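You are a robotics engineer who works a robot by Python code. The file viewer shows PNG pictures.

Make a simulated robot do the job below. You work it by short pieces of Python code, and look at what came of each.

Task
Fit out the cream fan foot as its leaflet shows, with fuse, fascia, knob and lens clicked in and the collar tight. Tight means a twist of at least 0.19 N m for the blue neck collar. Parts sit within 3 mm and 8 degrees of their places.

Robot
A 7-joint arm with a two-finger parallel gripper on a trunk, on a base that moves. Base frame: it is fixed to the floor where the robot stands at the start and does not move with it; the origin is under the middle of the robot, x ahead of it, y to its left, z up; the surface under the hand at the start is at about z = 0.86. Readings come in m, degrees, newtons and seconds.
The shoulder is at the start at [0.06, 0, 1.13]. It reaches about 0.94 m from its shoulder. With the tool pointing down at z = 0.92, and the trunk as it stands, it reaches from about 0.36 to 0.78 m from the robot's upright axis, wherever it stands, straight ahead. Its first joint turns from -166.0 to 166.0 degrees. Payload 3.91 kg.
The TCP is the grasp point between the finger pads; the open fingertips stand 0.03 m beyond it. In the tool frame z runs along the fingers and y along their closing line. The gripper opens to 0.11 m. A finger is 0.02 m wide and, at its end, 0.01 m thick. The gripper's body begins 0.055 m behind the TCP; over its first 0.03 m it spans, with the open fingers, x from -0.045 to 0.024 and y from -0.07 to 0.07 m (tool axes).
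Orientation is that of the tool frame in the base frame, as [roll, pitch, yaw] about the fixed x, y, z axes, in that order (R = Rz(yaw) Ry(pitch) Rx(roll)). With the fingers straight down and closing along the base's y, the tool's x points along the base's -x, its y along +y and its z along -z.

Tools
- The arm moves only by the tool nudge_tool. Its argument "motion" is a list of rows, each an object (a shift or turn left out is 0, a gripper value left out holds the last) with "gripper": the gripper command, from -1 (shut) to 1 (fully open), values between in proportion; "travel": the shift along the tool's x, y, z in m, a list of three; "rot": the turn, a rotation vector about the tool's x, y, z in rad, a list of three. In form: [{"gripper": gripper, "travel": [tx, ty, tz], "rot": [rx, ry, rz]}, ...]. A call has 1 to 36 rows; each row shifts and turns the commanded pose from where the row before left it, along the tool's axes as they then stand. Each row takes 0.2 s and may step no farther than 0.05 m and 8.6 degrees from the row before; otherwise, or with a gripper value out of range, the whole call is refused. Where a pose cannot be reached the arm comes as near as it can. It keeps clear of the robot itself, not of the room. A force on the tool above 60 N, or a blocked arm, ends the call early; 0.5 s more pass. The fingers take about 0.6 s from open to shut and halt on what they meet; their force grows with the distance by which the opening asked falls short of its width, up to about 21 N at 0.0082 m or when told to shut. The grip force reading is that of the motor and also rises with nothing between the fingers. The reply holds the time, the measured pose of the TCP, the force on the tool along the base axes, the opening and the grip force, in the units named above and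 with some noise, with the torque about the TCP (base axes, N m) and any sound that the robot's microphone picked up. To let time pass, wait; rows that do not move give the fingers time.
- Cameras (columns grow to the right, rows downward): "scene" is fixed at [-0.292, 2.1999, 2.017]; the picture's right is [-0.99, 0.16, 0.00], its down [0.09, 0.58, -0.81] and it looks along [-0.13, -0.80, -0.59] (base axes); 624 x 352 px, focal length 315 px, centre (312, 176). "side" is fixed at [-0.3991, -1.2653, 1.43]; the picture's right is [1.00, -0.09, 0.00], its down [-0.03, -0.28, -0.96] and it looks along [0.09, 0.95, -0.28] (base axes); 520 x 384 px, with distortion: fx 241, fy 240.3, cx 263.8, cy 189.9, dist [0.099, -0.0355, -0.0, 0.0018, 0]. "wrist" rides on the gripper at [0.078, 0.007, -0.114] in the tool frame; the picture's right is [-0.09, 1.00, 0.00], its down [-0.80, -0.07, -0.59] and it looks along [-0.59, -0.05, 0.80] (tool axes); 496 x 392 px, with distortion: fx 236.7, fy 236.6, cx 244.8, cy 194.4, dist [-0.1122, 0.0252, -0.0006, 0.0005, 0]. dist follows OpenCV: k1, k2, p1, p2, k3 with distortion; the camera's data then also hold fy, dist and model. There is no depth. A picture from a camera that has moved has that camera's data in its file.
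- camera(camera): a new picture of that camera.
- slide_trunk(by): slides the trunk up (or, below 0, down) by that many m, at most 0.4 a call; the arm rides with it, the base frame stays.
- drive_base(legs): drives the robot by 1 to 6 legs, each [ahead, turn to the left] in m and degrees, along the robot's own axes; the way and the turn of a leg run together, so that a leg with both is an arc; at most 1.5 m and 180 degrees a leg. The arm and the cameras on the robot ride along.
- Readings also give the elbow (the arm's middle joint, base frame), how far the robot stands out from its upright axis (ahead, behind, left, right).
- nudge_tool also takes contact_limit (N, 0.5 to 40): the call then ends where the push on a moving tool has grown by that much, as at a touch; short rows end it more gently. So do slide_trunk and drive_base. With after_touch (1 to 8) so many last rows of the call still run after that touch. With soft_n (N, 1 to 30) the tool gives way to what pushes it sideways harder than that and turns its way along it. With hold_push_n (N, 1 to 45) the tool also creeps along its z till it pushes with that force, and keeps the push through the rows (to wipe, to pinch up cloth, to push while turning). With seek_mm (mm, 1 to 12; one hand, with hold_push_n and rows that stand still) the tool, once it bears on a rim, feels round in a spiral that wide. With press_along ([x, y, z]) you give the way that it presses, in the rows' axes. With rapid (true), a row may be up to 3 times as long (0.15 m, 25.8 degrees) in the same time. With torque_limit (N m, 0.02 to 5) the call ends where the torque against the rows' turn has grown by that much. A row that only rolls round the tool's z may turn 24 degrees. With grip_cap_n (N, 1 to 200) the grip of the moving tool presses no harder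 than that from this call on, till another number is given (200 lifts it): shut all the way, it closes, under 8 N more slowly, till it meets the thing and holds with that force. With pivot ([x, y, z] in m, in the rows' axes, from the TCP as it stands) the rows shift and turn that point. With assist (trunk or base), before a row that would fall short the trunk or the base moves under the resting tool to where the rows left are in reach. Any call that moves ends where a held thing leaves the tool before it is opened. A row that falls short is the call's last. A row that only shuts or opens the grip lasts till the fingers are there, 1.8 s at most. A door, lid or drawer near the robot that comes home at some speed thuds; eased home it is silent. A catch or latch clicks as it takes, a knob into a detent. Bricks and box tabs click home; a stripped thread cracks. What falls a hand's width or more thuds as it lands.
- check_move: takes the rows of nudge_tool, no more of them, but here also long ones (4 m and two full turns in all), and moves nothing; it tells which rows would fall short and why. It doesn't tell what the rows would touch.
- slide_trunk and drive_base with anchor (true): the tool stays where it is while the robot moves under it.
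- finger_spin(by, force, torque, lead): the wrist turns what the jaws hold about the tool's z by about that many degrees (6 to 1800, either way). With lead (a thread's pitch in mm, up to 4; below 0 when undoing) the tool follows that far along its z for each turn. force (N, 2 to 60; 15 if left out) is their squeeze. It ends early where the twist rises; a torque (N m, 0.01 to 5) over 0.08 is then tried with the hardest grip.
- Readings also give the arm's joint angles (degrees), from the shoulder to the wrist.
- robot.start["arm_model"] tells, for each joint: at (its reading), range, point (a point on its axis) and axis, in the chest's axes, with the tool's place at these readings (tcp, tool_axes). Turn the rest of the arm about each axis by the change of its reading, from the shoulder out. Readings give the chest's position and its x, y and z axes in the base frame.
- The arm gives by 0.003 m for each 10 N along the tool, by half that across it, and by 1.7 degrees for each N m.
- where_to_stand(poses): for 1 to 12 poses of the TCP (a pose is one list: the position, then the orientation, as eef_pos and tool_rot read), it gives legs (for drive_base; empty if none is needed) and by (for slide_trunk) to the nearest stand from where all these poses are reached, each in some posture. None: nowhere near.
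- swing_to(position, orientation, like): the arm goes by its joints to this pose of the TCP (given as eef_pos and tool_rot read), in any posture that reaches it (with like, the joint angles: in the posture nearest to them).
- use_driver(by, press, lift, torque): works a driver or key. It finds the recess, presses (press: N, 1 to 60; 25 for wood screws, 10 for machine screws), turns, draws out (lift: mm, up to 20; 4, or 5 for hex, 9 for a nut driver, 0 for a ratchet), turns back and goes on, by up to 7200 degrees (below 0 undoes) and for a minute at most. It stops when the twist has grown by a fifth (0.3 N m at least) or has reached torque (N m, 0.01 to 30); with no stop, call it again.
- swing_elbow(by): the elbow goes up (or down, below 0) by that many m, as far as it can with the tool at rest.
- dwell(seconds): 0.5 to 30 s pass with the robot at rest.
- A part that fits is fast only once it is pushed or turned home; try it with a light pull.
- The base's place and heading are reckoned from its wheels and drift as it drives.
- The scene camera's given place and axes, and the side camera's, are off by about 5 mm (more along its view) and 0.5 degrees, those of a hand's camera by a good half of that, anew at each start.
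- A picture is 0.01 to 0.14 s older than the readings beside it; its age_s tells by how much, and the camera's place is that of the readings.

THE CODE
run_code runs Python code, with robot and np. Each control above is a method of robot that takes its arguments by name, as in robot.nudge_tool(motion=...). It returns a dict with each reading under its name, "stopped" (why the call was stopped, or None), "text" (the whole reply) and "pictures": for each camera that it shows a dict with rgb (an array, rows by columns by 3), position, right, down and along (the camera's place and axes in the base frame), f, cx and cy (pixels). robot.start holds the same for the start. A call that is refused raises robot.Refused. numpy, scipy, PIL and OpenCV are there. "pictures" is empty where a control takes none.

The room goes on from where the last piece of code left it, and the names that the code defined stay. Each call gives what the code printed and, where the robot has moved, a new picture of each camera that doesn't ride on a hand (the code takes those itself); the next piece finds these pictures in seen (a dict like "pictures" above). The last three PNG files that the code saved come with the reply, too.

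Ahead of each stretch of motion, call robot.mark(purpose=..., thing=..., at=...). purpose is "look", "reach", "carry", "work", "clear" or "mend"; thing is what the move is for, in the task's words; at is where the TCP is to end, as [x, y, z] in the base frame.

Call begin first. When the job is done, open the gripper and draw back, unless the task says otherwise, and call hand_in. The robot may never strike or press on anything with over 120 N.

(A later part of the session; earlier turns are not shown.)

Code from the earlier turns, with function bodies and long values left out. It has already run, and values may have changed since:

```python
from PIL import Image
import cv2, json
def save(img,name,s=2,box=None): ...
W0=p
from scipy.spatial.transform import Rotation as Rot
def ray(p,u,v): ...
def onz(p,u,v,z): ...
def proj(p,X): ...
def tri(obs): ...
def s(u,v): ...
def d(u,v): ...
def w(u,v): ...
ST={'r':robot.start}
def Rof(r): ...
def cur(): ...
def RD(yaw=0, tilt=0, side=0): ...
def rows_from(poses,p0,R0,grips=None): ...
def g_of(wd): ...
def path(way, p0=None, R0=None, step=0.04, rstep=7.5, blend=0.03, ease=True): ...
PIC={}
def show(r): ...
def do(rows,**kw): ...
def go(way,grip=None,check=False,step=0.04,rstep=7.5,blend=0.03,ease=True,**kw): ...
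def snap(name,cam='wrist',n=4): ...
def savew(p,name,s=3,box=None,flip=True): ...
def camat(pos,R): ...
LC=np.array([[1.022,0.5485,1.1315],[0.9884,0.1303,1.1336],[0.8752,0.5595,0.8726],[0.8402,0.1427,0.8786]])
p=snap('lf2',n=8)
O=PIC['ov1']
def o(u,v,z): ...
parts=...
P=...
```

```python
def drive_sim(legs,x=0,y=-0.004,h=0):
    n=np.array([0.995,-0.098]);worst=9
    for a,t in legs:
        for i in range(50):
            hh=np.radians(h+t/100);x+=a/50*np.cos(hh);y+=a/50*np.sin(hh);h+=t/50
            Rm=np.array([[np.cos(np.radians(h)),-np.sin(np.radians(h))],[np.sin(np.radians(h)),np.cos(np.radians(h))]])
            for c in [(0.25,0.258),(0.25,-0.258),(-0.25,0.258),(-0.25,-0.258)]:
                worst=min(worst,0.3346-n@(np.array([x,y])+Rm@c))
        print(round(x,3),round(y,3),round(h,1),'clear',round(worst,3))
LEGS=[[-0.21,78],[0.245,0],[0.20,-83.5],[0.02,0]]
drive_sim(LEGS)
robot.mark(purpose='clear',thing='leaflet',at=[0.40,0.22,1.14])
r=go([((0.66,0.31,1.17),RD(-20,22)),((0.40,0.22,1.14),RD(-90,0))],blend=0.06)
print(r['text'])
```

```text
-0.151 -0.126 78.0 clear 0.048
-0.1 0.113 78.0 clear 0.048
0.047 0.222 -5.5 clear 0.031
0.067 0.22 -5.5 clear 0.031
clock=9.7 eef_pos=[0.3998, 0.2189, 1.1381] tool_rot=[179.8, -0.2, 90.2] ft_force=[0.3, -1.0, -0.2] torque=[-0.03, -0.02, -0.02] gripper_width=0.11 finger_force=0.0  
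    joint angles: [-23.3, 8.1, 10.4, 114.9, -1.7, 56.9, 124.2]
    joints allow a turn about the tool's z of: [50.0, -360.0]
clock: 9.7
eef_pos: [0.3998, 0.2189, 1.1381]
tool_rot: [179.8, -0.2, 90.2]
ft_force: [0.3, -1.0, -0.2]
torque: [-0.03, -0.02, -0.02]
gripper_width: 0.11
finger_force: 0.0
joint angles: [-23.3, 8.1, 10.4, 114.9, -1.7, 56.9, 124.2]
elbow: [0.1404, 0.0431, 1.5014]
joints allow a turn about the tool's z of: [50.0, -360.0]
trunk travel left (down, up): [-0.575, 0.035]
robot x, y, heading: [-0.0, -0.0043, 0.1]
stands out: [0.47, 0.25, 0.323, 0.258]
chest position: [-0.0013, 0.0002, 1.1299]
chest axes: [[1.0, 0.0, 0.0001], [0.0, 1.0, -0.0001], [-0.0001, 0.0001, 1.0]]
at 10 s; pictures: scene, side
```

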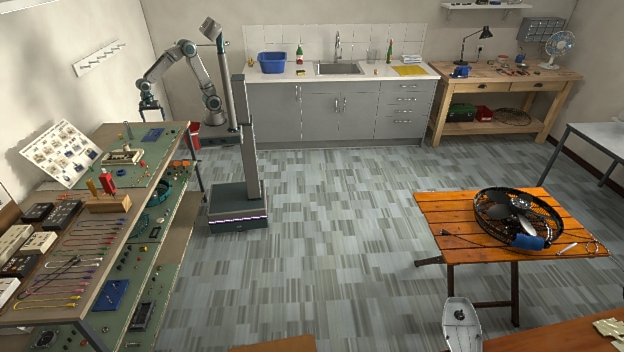

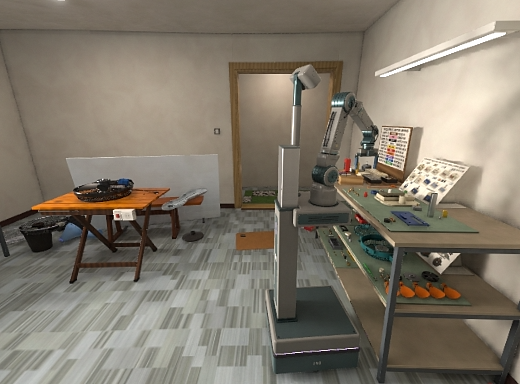

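```python
p=snap('ov2');savew(p,'a.png',3.5,(0,0,496,270),flip=False)
LEGS=[[-0.22,78],[0.275,0],[0.19,-83.5],[0.025,0]]
drive_sim(LEGS)
robot.mark(purpose='reach',thing='brass contacts (stand where all parts are in reach)',at=[0.48,0.42,1.14])
r=robot.drive_base(legs=LEGS);ST['r']=r;print(r['text'])
p=snap('ov3');savew(p,'b.png',3.5,(0,0,496,270),flip=False)
```

```text
-0.158 -0.132 78.0 clear 0.05
-0.101 0.137 78.0 clear 0.05
0.039 0.24 -5.5 clear 0.038
0.064 0.237 -5.5 clear 0.038
clock: 19.2
eef_pos: [0.4566, 0.4516, 1.1368]
tool_rot: [179.9, 0.0, 87.7]
ft_force: [0.2, 0.1, -0.4]
torque: [0.03, 0.03, 0.01]
gripper_width: 0.11
finger_force: 0.0
joint angles: [-23.4, 8.2, 10.4, 114.9, -1.8, 56.9, 124.7]
elbow: [0.1879, 0.2871, 1.5004]
trunk travel left (down, up): [-0.575, 0.035]
robot x, y, heading: [0.0415, 0.2481, -2.2]
stands out: [0.471, 0.25, 0.323, 0.258]
chest position: [0.0471, 0.248, 1.1303]
chest axes: [[0.9992, -0.0391, -0.0008], [0.0391, 0.9992, -0.0002], [0.0008, 0.0001, 1.0]]
at 19 s; pictures: scene, side, a.png, b.png
```

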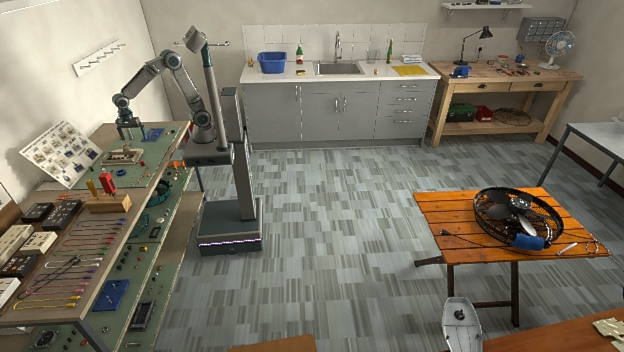

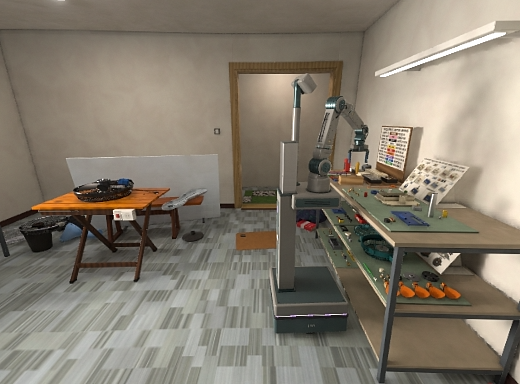

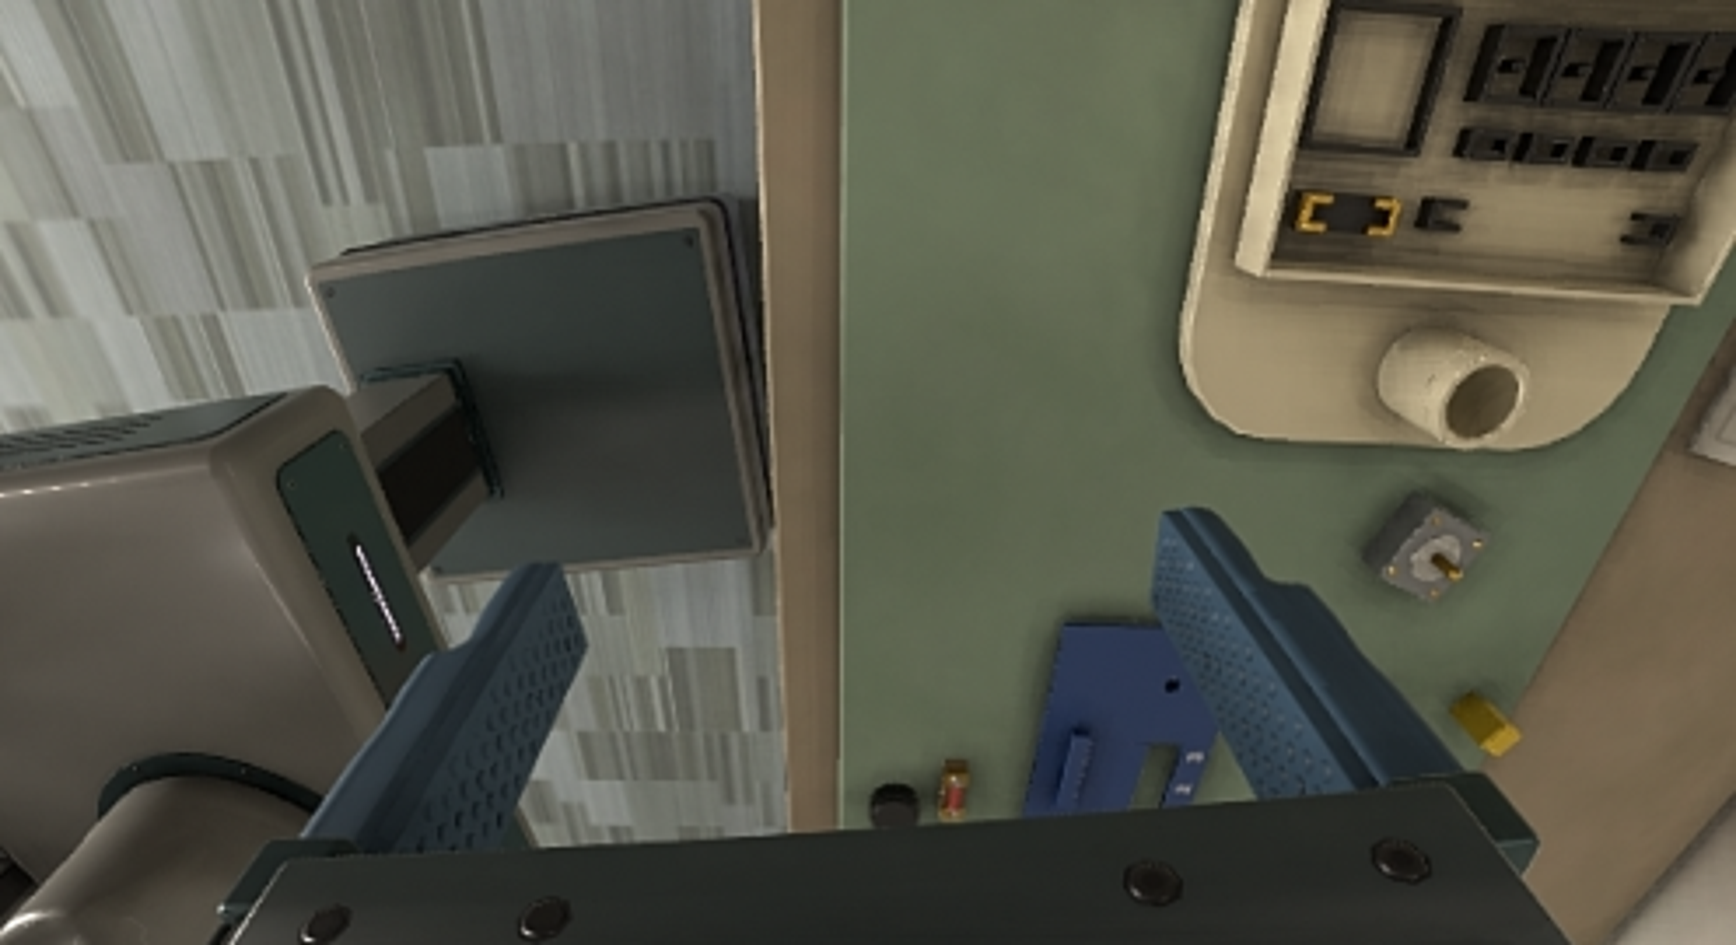

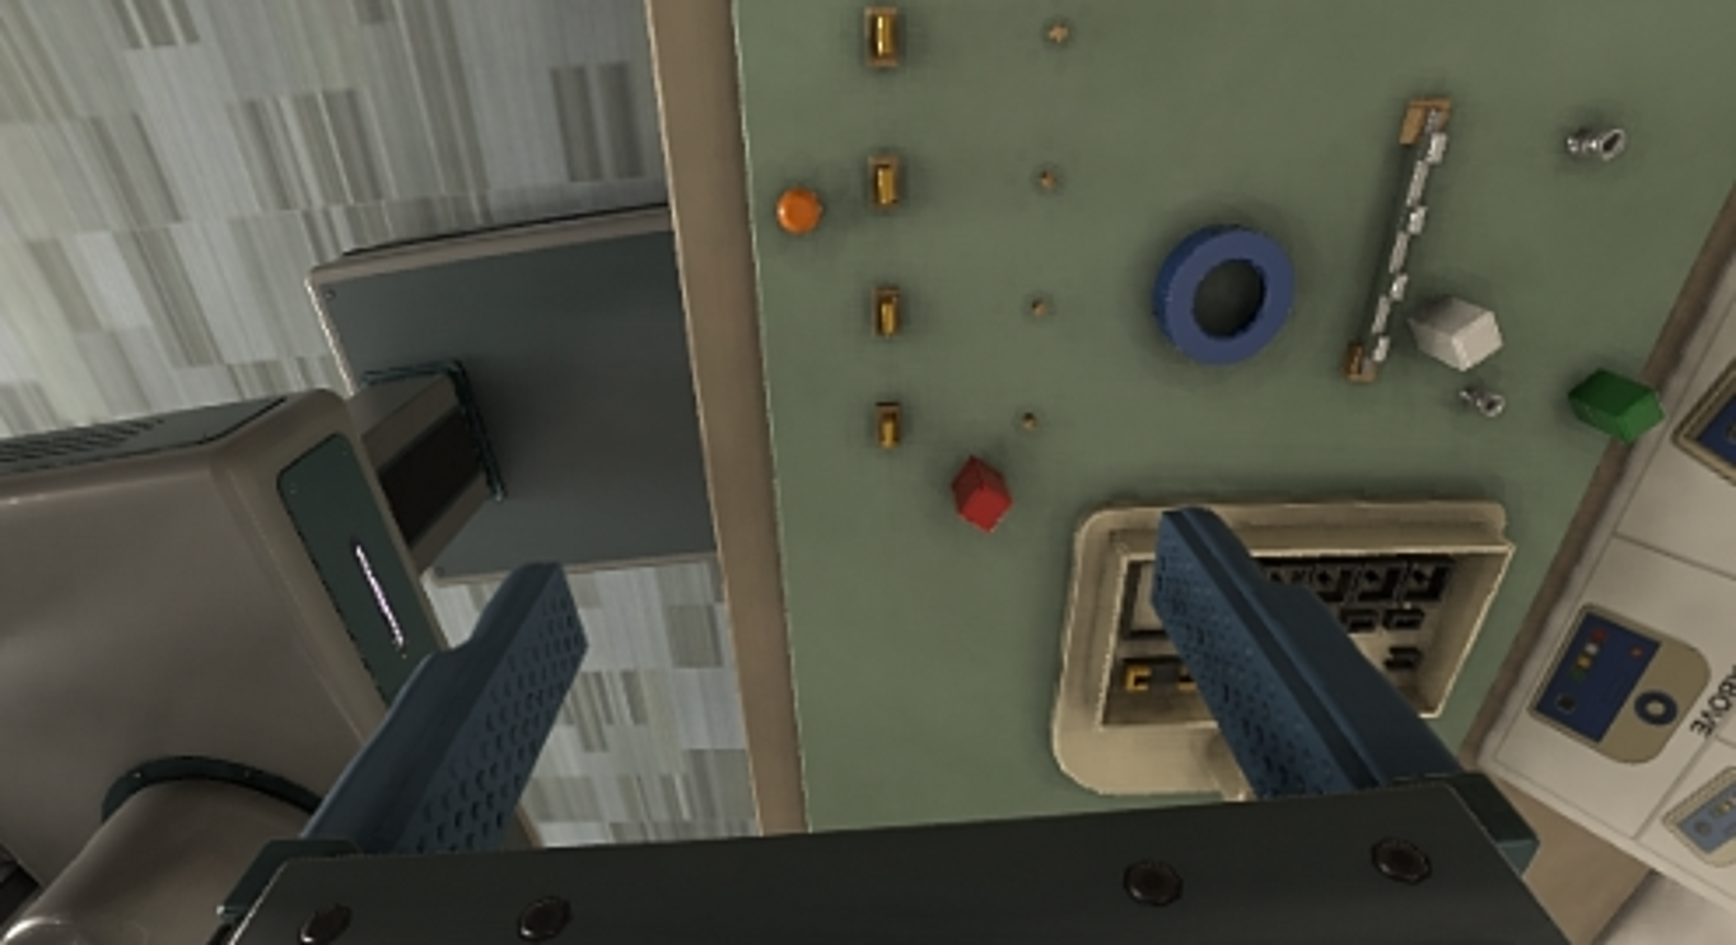

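```python
O3=PIC['ov3']
def o3(u,v,z): return onz(O3,u/3.5-0.5,v/3.5-0.5,z)
q=dict(green=o3(1642,415,0.905),sp2=o3(1608,143,0.885),sp1=o3(1490,403,0.885),collar=o3(1230,300,0.89),red=o3(985,505,0.905),c1=o3(889,432,0.885),c2=o3(888,318,0.885),c3=o3(885,185,0.885),c4=o3(884,35,0.885),peg1=o3(1029,421,0.87),peg3=o3(1047,180,0.87),lens=o3(797,210,0.88))
for k,v in q.items(): print(k,v,parts.get(k))
for uv in [(650,0),(762,830)]: print('edge',o3(*uv,0.862))
for k,pos,yaw in [('green',(0.81,0.385,0.925),30),('green',(0.81,0.385,0.99),-60),('yellow',(0.765,-0.035,0.925),-30),('yellow',(0.765,-0.035,0.99),-30),('sp2',(0.765,0.49,0.90),0),('sp2',(0.765,0.49,0.97),0),('tube',(0.69,-0.03,1.08),0),('knob',(0.405,-0.07,0.90),0)]:
    print(k,end=' ');go([(pos,RD(yaw))],check=True)
```

```text
green [0.8075 0.3826 0.905 ] [0.8055 0.377  0.905 ]
sp2 [0.7647 0.4923 0.885 ] [0.7597 0.4843 0.885 ]
sp1 [0.7453 0.3867 0.885 ] [0.7488 0.3816 0.885 ]
collar [0.6116 0.4445 0.89  ] [0.6133 0.4398 0.89  ]
red [0.5028 0.3694 0.905 ] [0.5105 0.363  0.905 ]
c1 [0.4632 0.4014 0.885 ] None
c2 [0.4682 0.4512 0.885 ] None
c3 [0.4725 0.5022 0.885 ] None
c4 [0.4778 0.5525 0.885 ] None
peg1 [0.5291 0.3936 0.87  ] [0.5323 0.3936 0.87  ]
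peg3 [0.5388 0.4954 0.87  ] None
lens [0.4365 0.4972 0.88  ] None
edge [0.3914 0.5779 0.862 ]
edge [0.349  0.1314 0.862 ]
green 18 every row is in reach
green 12 every row is in reach
yellow 17 every row is in reach
yellow 17 every row is in reach
sp2 14 every row is in reach
sp2 14 every row is in reach
tube 15 every row is in reach
knob 16 every row is in reach
at 19 s; pictures: scene, side
```

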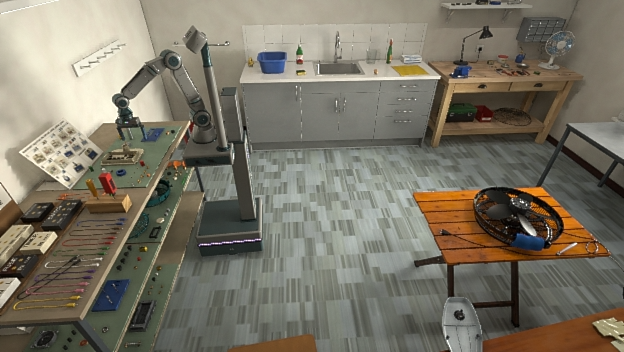

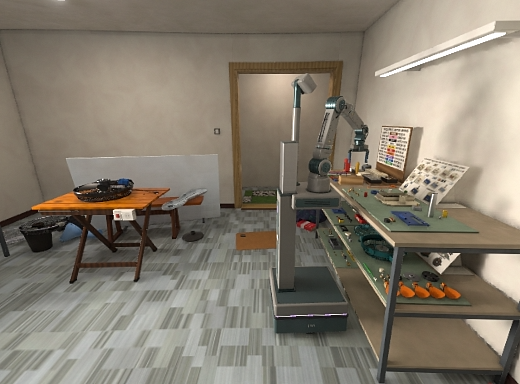

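```python
rs=[robot.camera(camera='wrist') for i in range(12)]
print(rs[0].keys())
print(np.array([r['pictures']['wrist']['position'] for r in rs]).std(0),np.array([r['pictures']['wrist']['along'] for r in rs]).std(0))
print([r['pictures']['wrist']['position'].tolist() for r in rs[:4]])
a=np.array([r['pictures']['wrist']['rgb'].astype(float) for r in rs]);print(a.std(0).mean())
for k,p in list(PIC.items())+[('W0',dict(W0,tcp=(np.array(robot.start['eef_pos']),Rof(robot.start))))]:
    e,R=p['tcp'];print(k,R.inv().apply(p['position']-e),R.inv().apply(p['right']),R.inv().apply(p['along']))
p=snap('ov3',n=16)
savew(p,'a.png',14,(110,140,200,230),flip=False)
savew(p,'b.png',14,(310,130,400,220),flip=False)
e,R=p['tcp']
for y in (-0.055,0.055):
    for x in (0.01,-0.01):
        print(x,y,proj(p,e+R.apply([x,y,0.03])))
```

```text
dict_keys(['stopped', 'text', 'taken', 'pictures'])
[0. 0. 0.] [0. 0. 0.]
[[0.4656, 0.5316, 1.2517], [0.4656, 0.5316, 1.2517], [0.4656, 0.5316, 1.2517], [0.4656, 0.5316, 1.2517]]
3.003805196825273
ov1 [ 0.0777  0.0079 -0.1141] [-0.0874  0.9962 -0.0006] [-0.593  -0.0515  0.8035]
lf1 [ 0.079   0.0095 -0.114 ] [-0.0871  0.9962  0.0005] [-0.5928 -0.0522  0.8035]
lf2 [ 0.0786  0.0074 -0.1123] [-0.086   0.9963  0.0001] [-0.5904 -0.0511  0.8055]
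ov2 [ 0.0804  0.0064 -0.1142] [-0.0863  0.9963  0.0019] [-0.5917 -0.0529  0.8044]
ov3 [ 0.0803  0.006  -0.1149] [-0.0866  0.9962  0.0008] [-0.5913 -0.0521  0.8048]
W0 [ 0.0784  0.0093 -0.1146] [-0.0897  0.996   0.0011] [-0.5916 -0.0542  0.8044]
0.01 -0.055 [[166.0285 157.6677]]
-0.01 -0.055 [[173.41   181.6989]]
0.01 0.055 [[327.0476 145.0492]]
-0.01 0.055 [[324.005  170.6881]]
at 19 s; pictures: a.png, b.png
```

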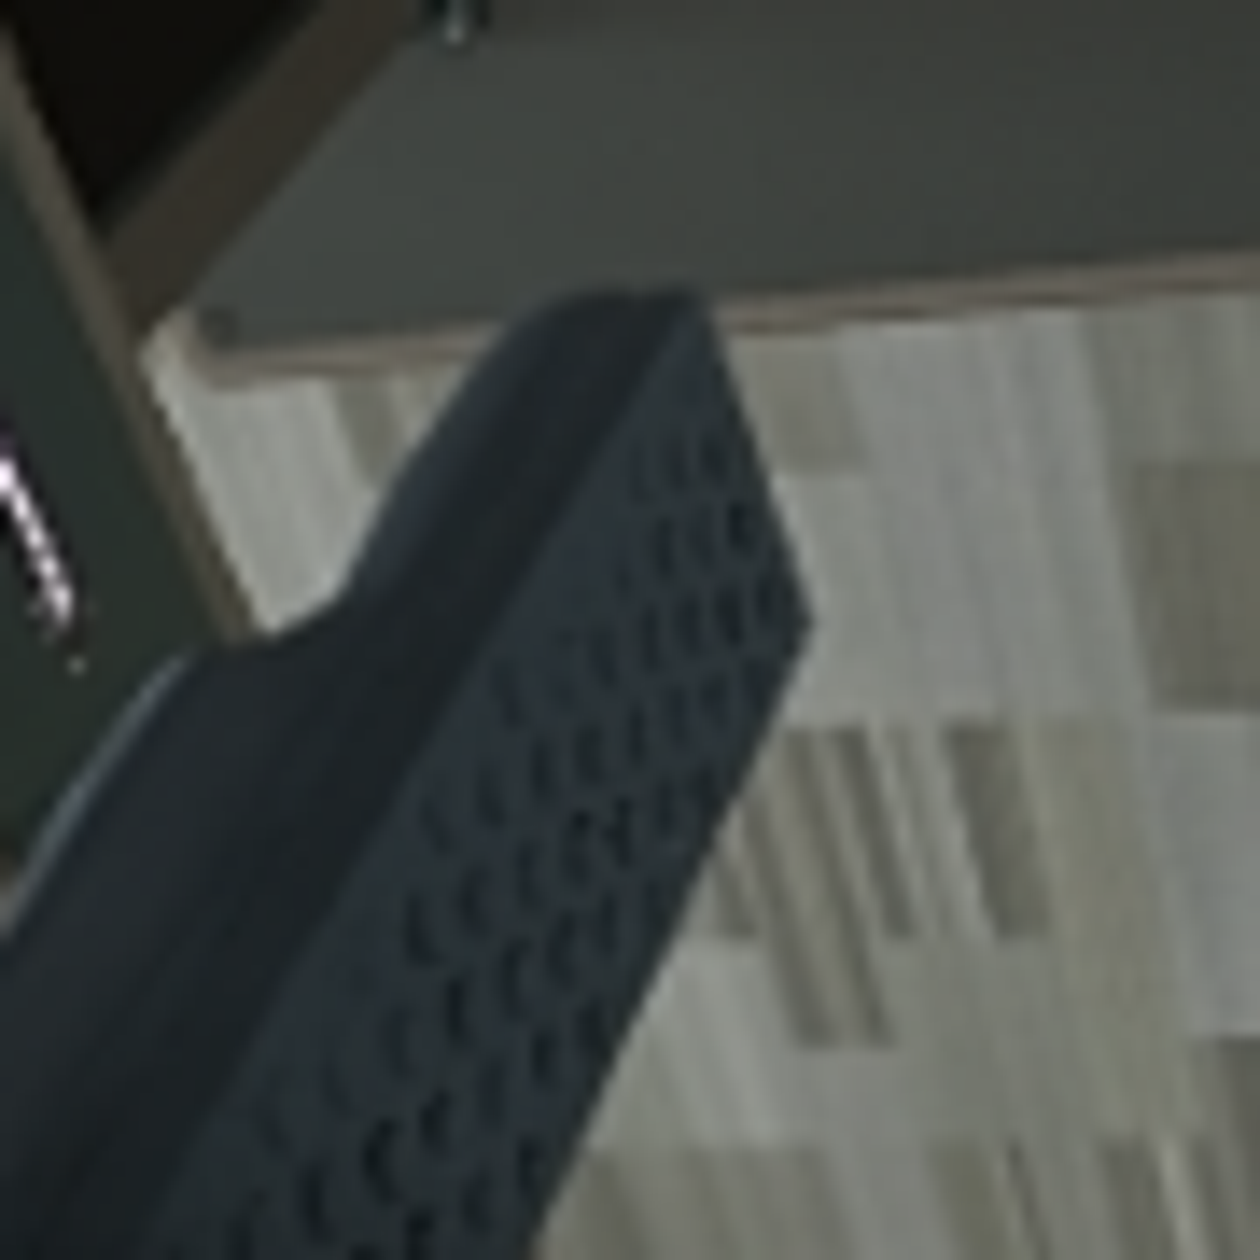

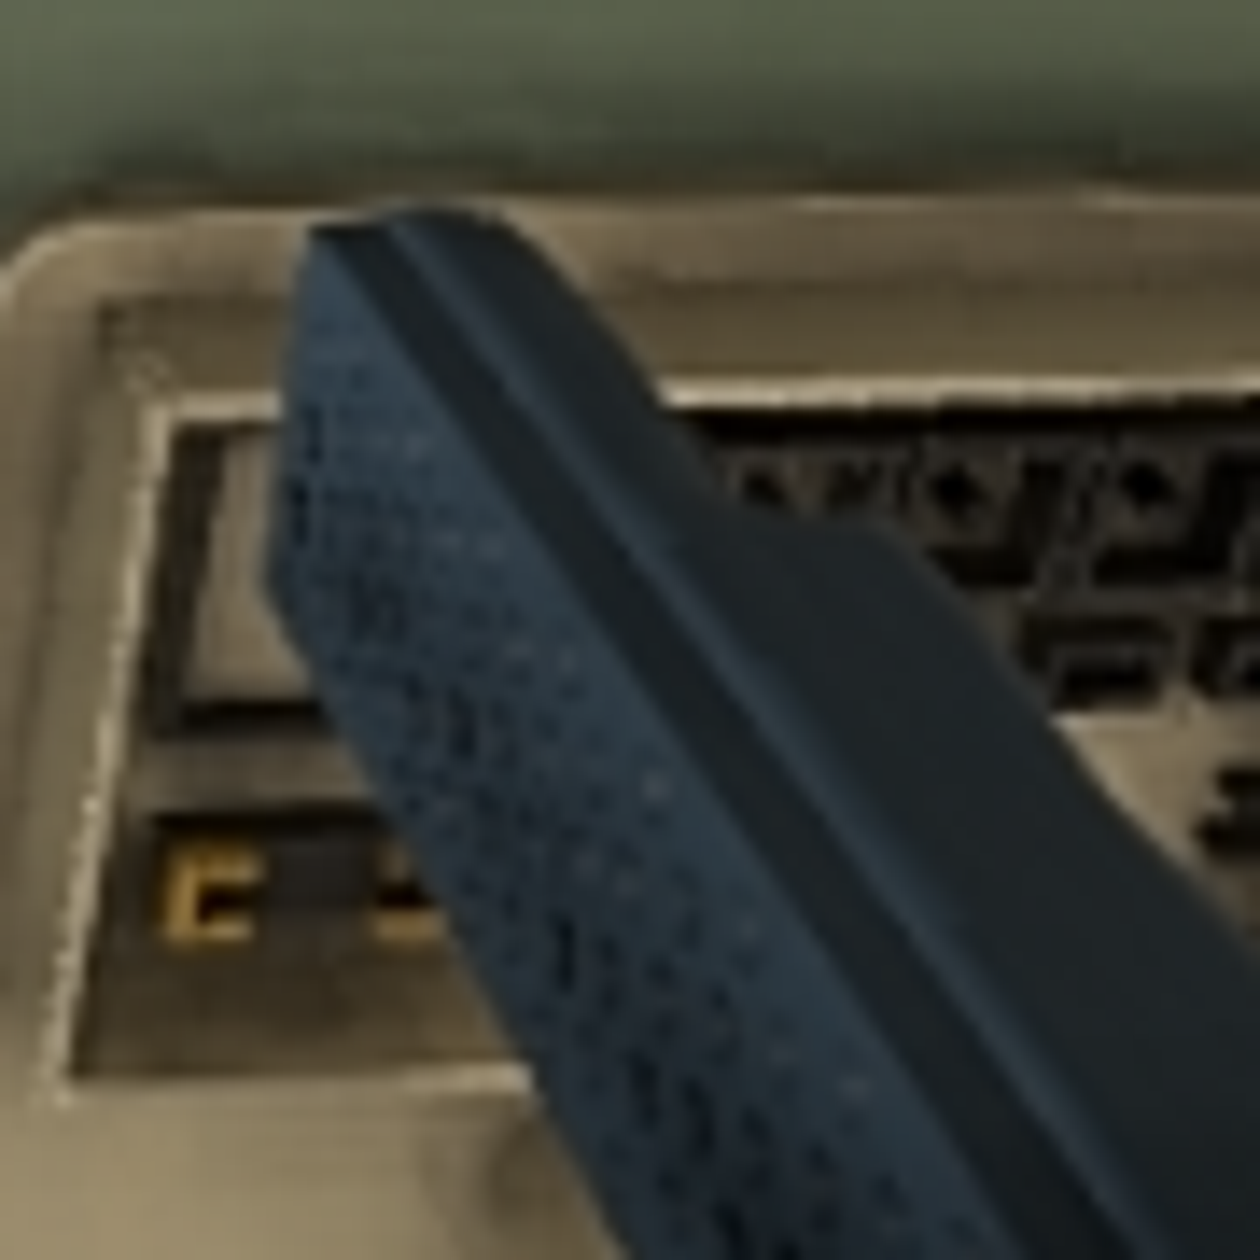

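```python
def camR(p):
    M=np.stack([p['right'],p['down'],p['along']],1);return Rot.from_matrix(M)
XS=[]
def addX(p,r):
    e=np.array(r['eef_pos']);R=Rof(r);XS.append((R.inv().apply(p['position']-e),R.inv()*camR(p)))
for k,p in list(PIC.items()):
    e,R=p['tcp'];XS.append((R.inv().apply(p['position']-e),R.inv()*camR(p)))
addX(W0,robot.start)
X0t=np.array([0.0783,0.0073,-0.114]);X0R=Rot.concatenate([x[1] for x in XS]).mean()
def tool_of(p):
    R=camR(p)*X0R.inv();return np.array(p['position'])-R.apply(X0t),R
def cur():
    p=robot.camera(camera='wrist')['pictures']['wrist'];return tool_of(p)
def ypr(R):
    # yaw, tilt, side as in RD
    z=R.apply([0,0,1]);x=R.apply([1,0,0]);return np.array([np.degrees(np.arctan2(-x[1],-x[0])),np.degrees(np.arcsin(z[0])),np.degrees(np.arcsin(z[1]))])
def do(rows,**kw):
    r=robot.nudge_tool(motion=rows,**kw);ST['r']=r;show(r)
    p=robot.camera(camera='wrist')['pictures']['wrist'];addX(p,r);e,R=tool_of(p);print('    true',e,ypr(R).round(2));return r
def snap(name,cam='wrist',n=10):
    ps=[robot.camera(camera=cam)['pictures'][cam] for i in range(n)]
    p=dict(ps[-1]);p['rgb']=np.mean([q['rgb'].astype(float) for q in ps],0).round().astype(np.uint8)
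    p['f32']=np.mean([q['rgb'].astype(np.float32) for q in ps],0)
    p['tcp']=tool_of(p);p['w']=ST['r']['gripper_width'];PIC[name]=p;return p
e,R=cur();print(e,ypr(R))
robot.mark(purpose='reach',thing='brass contact 1',at=[0.463,0.401,0.965])
r=go([((0.4632,0.4014,0.965),RD(-95.5))],grip=0.024)
p=snap('c1a');savew(p,'a.png',3.5,(0,0,496,270),flip=False)
savew(p,'b.png',12,(190,70,310,190),flip=False)
```

```text
[0.4554 0.4537 1.1376] [-92.2664   0.0935   0.0375]
clock=20.9 eef_pos=[0.4628, 0.401, 0.9659] tool_rot=[180.0, 0.1, 84.5] ft_force=[-0.9, 0.4, 0.5] torque=[0.0, -0.04, -0.03] gripper_width=0.0238 finger_force=0.0  
    joint angles: [-21.2, 24.2, 5.3, 127.7, -5.0, 28.2, 123.7]
    joints allow a turn about the tool's z of: [110.0, -350.0]
    true [0.4621 0.4004 0.9659] [-95.48   0.24  -0.24]
at 21 s; pictures: scene, side, a.png, b.png
```

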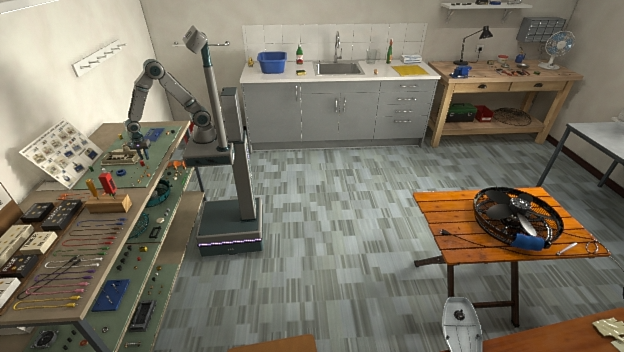

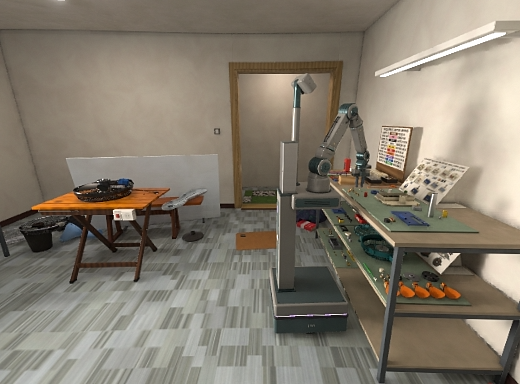

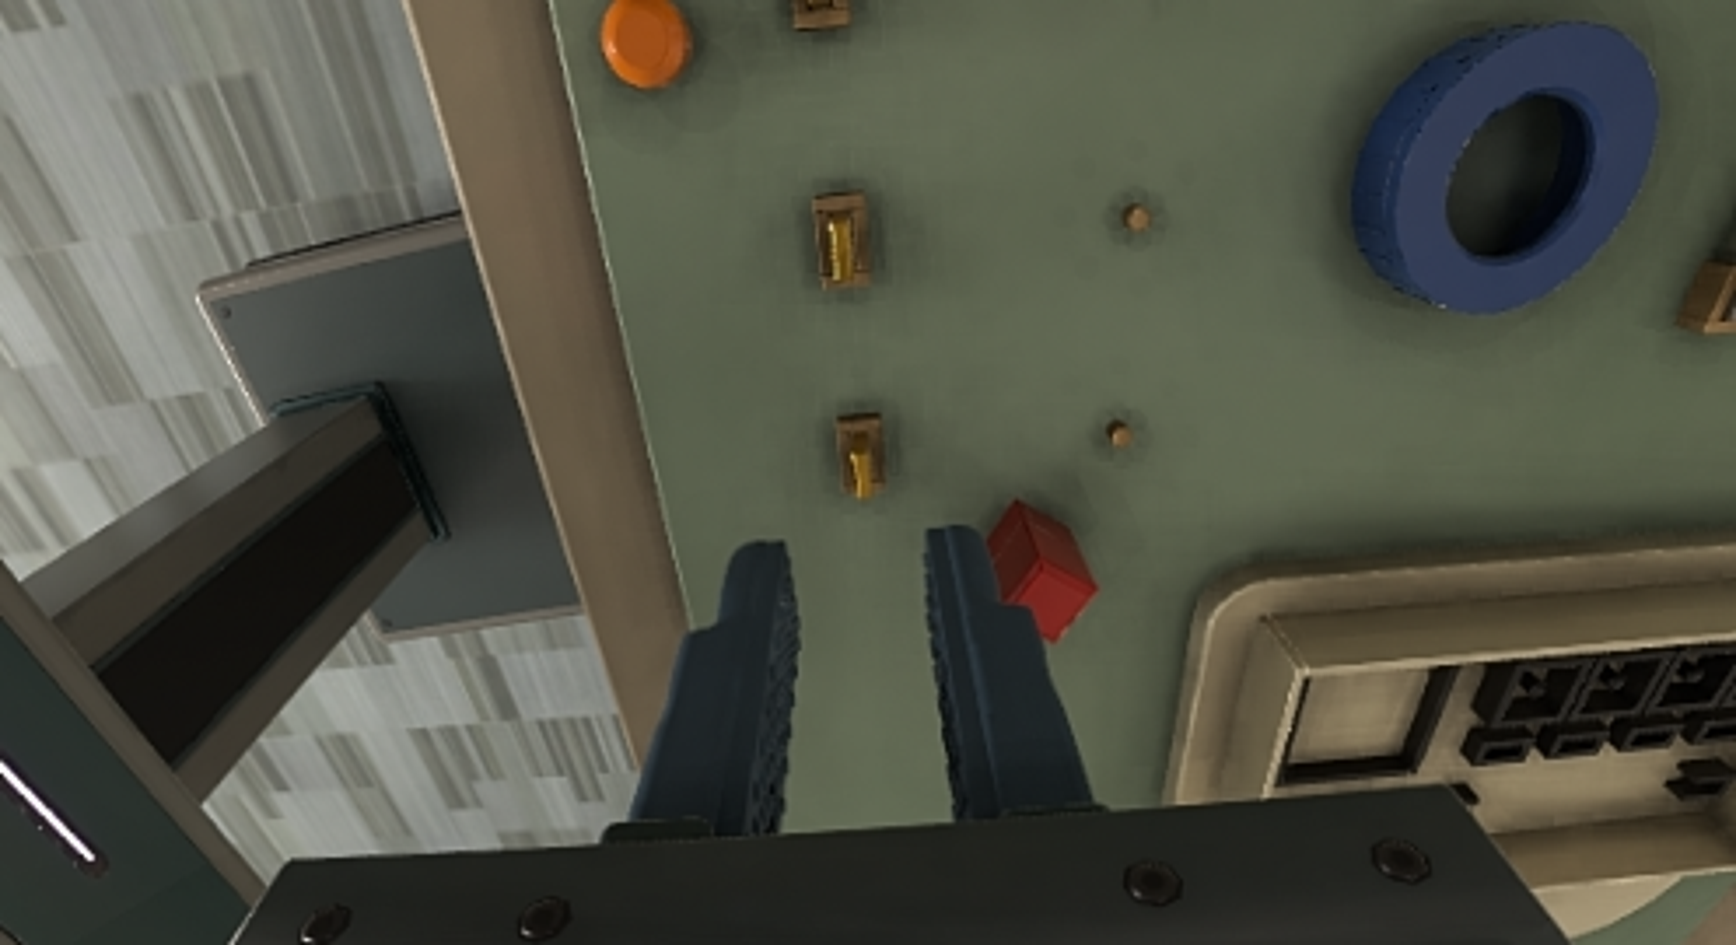

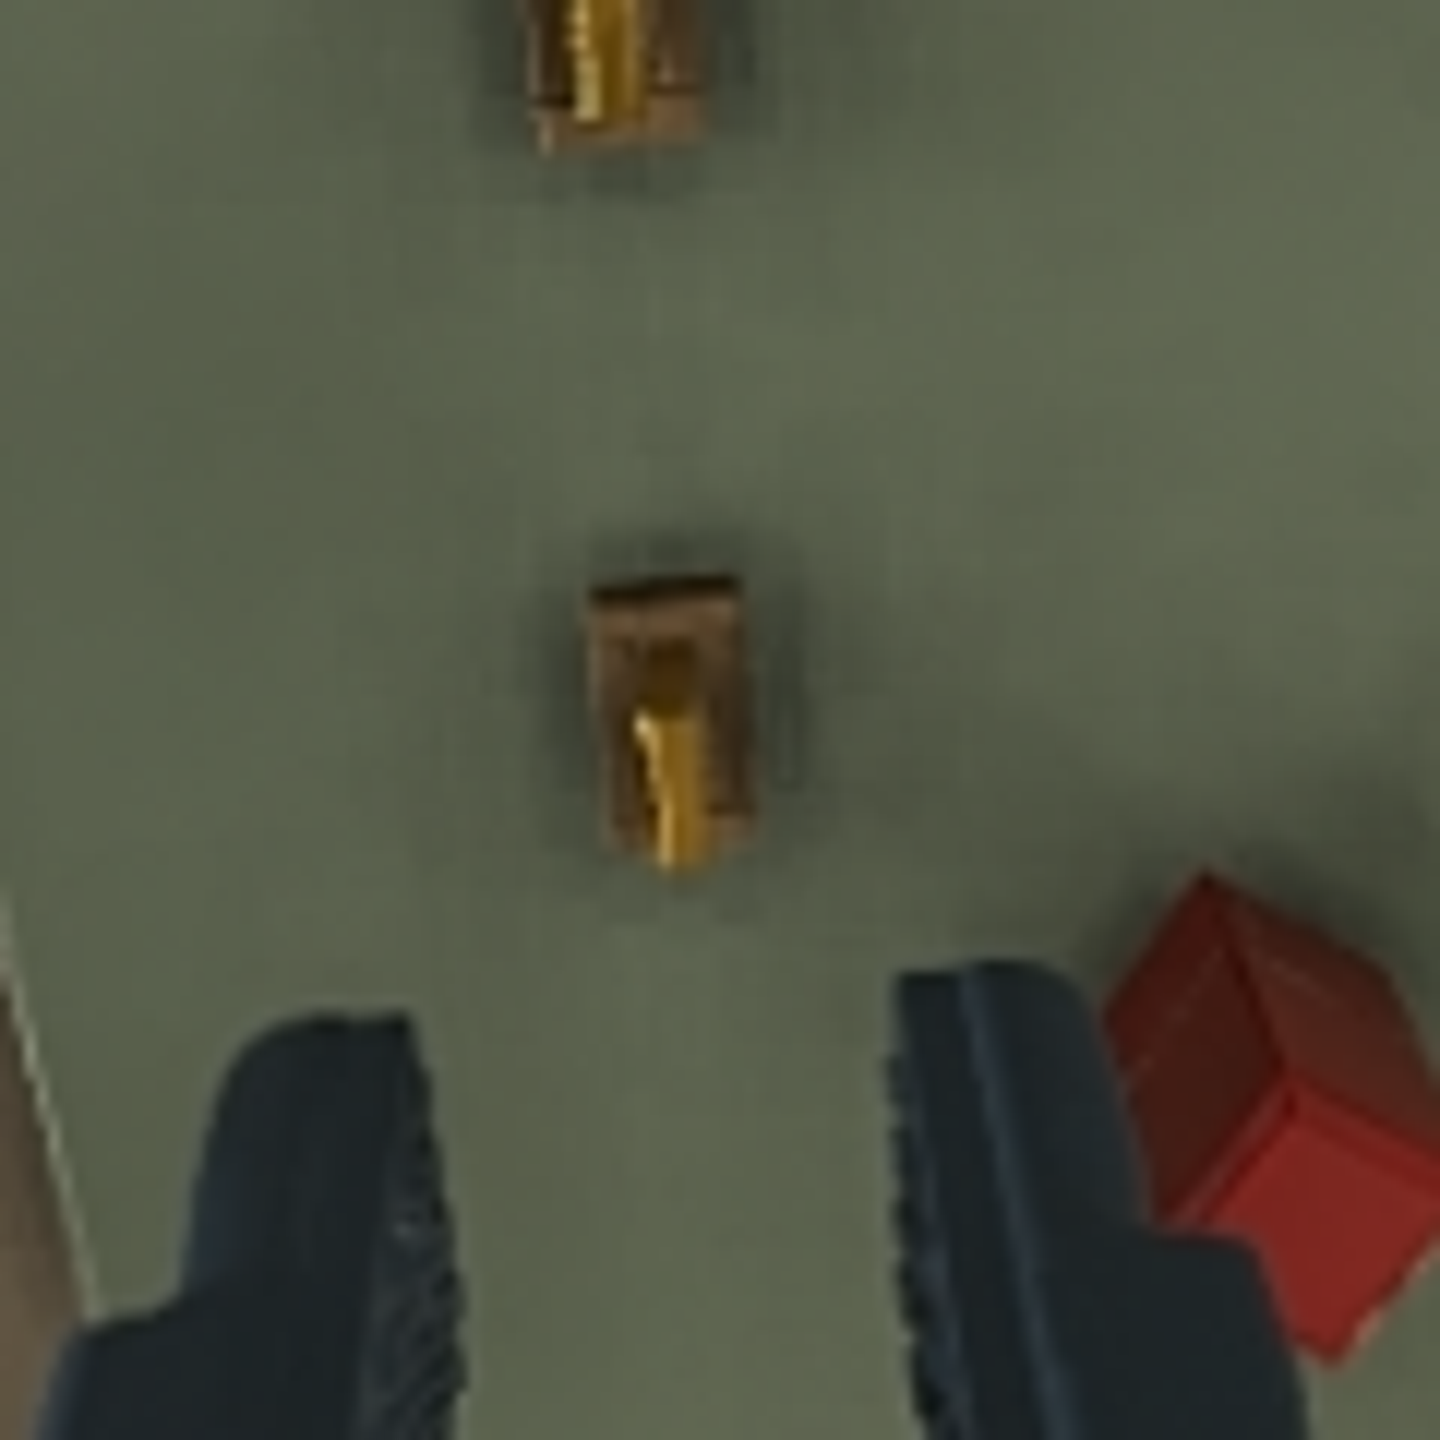

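```python
from scipy.optimize import least_squares
PIC['W0']=dict(W0,w=0.11)
for k,p in PIC.items(): p['tcp']=tool_of(p)
CAL=np.zeros(6)  # true camera relative to the stated one: shift (tool axes), rotvec (tool axes)
def C(p,cal=None,pre=None):
    if isinstance(p,str): p=PIC[p]
    cal=CAL if cal is None else cal
    e,R=p['tcp'];q=dict(p)
    pos=e+R.apply(X0t+cal[:3]);Rc=R*Rot.from_rotvec(cal[3:6])*X0R
    if pre is not None:
        Rz=Rot.from_euler('z',pre[2]);pos=Rz.apply(pos-[0.6,0.3,0])+[0.6+pre[0],0.3+pre[1],0];Rc=Rz*Rc
    M=Rc.as_matrix();q['position']=pos;q['right'],q['down'],q['along']=M[:,0],M[:,1],M[:,2];return q
def projf(p,X):
    X=np.atleast_2d(np.asarray(X,float))-p['position']
    z=X@p['along'];x=X@p['right']/z;y=X@p['down']/z
    k1,k2,p1,p2,k3=p['dist'];r2=x*x+y*y;g=1+k1*r2+k2*r2*r2
    u=p['f']*(x*g+2*p1*x*y+p2*(r2+2*x*x))+p['cx'];v=p['fy']*(y*g+p1*(r2+2*y*y)+2*p2*x*y)+p['cy']
    bad=(z<=0)|(r2>3.2);u[bad]=-1e3;v[bad]=-1e3
    return np.stack([u,v],1)
def rect(p,o,ax,ay,nx,ny,res):
    I,J=np.meshgrid(np.arange(nx),np.arange(ny));X=np.array(o)+res*(I.reshape(-1,1)*np.array(ax)+J.reshape(-1,1)*np.array(ay))
    uv=projf(p,X).astype(np.float32).reshape(ny,nx,2)
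    return cv2.remap(p.get('f32',p['rgb']),uv[...,0],uv[...,1],cv2.INTER_CUBIC).clip(0,255).astype(np.uint8),uv
def freemask(p):
    m=np.zeros((392,496),np.uint8);cv2.fillPoly(m,[np.array([[2,2],[493,2],[493,205],[2,235]])],255)
    if p['w']>0.1:
        cv2.fillPoly(m,[np.array([[140,155],[172,155],[172,250],[50,250]]),np.array([[325,140],[355,140],[450,225],[325,235]])],0)
    else: cv2.fillPoly(m,[np.array([[195,145],[295,145],[330,250],[165,250]])],0)
    return m
def match(a,b,o,ax,ay,nx,ny,res,hw=14,sr=14,ma=None,mb=None):
    A,uva=rect(C(a),o,ax,ay,nx,ny,res);B,uvb=rect(C(b),o,ax,ay,nx,ny,res)
    def mk(n,uv,mm):
        m=freemask(PIC[n])
        if mm is not None:
            m2=np.zeros_like(m);cv2.fillPoly(m2,[np.array(mm)],255);m&=m2
        return cv2.erode(cv2.remap(m,uv[...,0],uv[...,1],cv2.INTER_NEAREST),np.ones((2*hw+5,2*hw+5),np.uint8),borderValue=0)
    m=mk(a,uva,ma)&mk(b,uvb,mb)
    ga=cv2.GaussianBlur(cv2.cvtColor(A,cv2.COLOR_RGB2GRAY).astype(np.float32),(0,0),1.2);gb=cv2.GaussianBlur(cv2.cvtColor(B,cv2.COLOR_RGB2GRAY).astype(np.float32),(0,0),1.2)
    pts=cv2.goodFeaturesToTrack(ga,80,0.03,hw,mask=m,blockSize=11);out=[]
    if pts is None: return out
    for x,y in pts[:,0].astype(int):
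        if x<hw+sr or y<hw+sr or x>=nx-hw-sr or y>=ny-hw-sr: continue
        c=cv2.matchTemplate(gb[y-hw-sr:y+hw+sr+1,x-hw-sr:x+hw+sr+1],ga[y-hw:y+hw+1,x-hw:x+hw+1],cv2.TM_CCOEFF_NORMED)
        j,i=np.unravel_index(c.argmax(),c.shape)
        if c.max()<0.85 or min(i,j)<1 or max(i,j)>2*sr-1: continue
        dx=0.5*(c[j,i-1]-c[j,i+1])/(c[j,i-1]-2*c[j,i]+c[j,i+1]);dy=0.5*(c[j-1,i]-c[j+1,i])/(c[j-1,i]-2*c[j,i]+c[j+1,i])
        Xb=np.array(o)+res*((x+i-sr+dx)*np.array(ax)+(y+j-sr+dy)*np.array(ay))
        out.append([(a,*uva[y,x]),(b,*projf(C(b),Xb)[0])])
    print(a,b,len(out));return out
lx=(LC[1]-LC[0])/np.linalg.norm(LC[1]-LC[0]);ly=(LC[2]-LC[0]);ly-=lx*(ly@lx);ly/=np.linalg.norm(ly)
lo=LC[0]-0.02*lx-0.02*ly
ims=[rect(C(k),lo,lx,ly,660,480,0.0007)[0] for k in ['lf1','lf2','ov1','ov3']]
Image.fromarray(np.vstack([np.hstack(ims[:2]),np.hstack(ims[2:])])).save('a.png')
ims=[rect(C(k),(-1.2,1.0,0),(1,0,0),(0,-1,0),500,600,0.004)[0] for k in ['W0','ov2','ov3','c1a']]
Image.fromarray(np.vstack([np.hstack(ims[:2]),np.hstack(ims[2:])])).save('b.png')
```

```text
at 21 s; pictures: a.png, b.png
```

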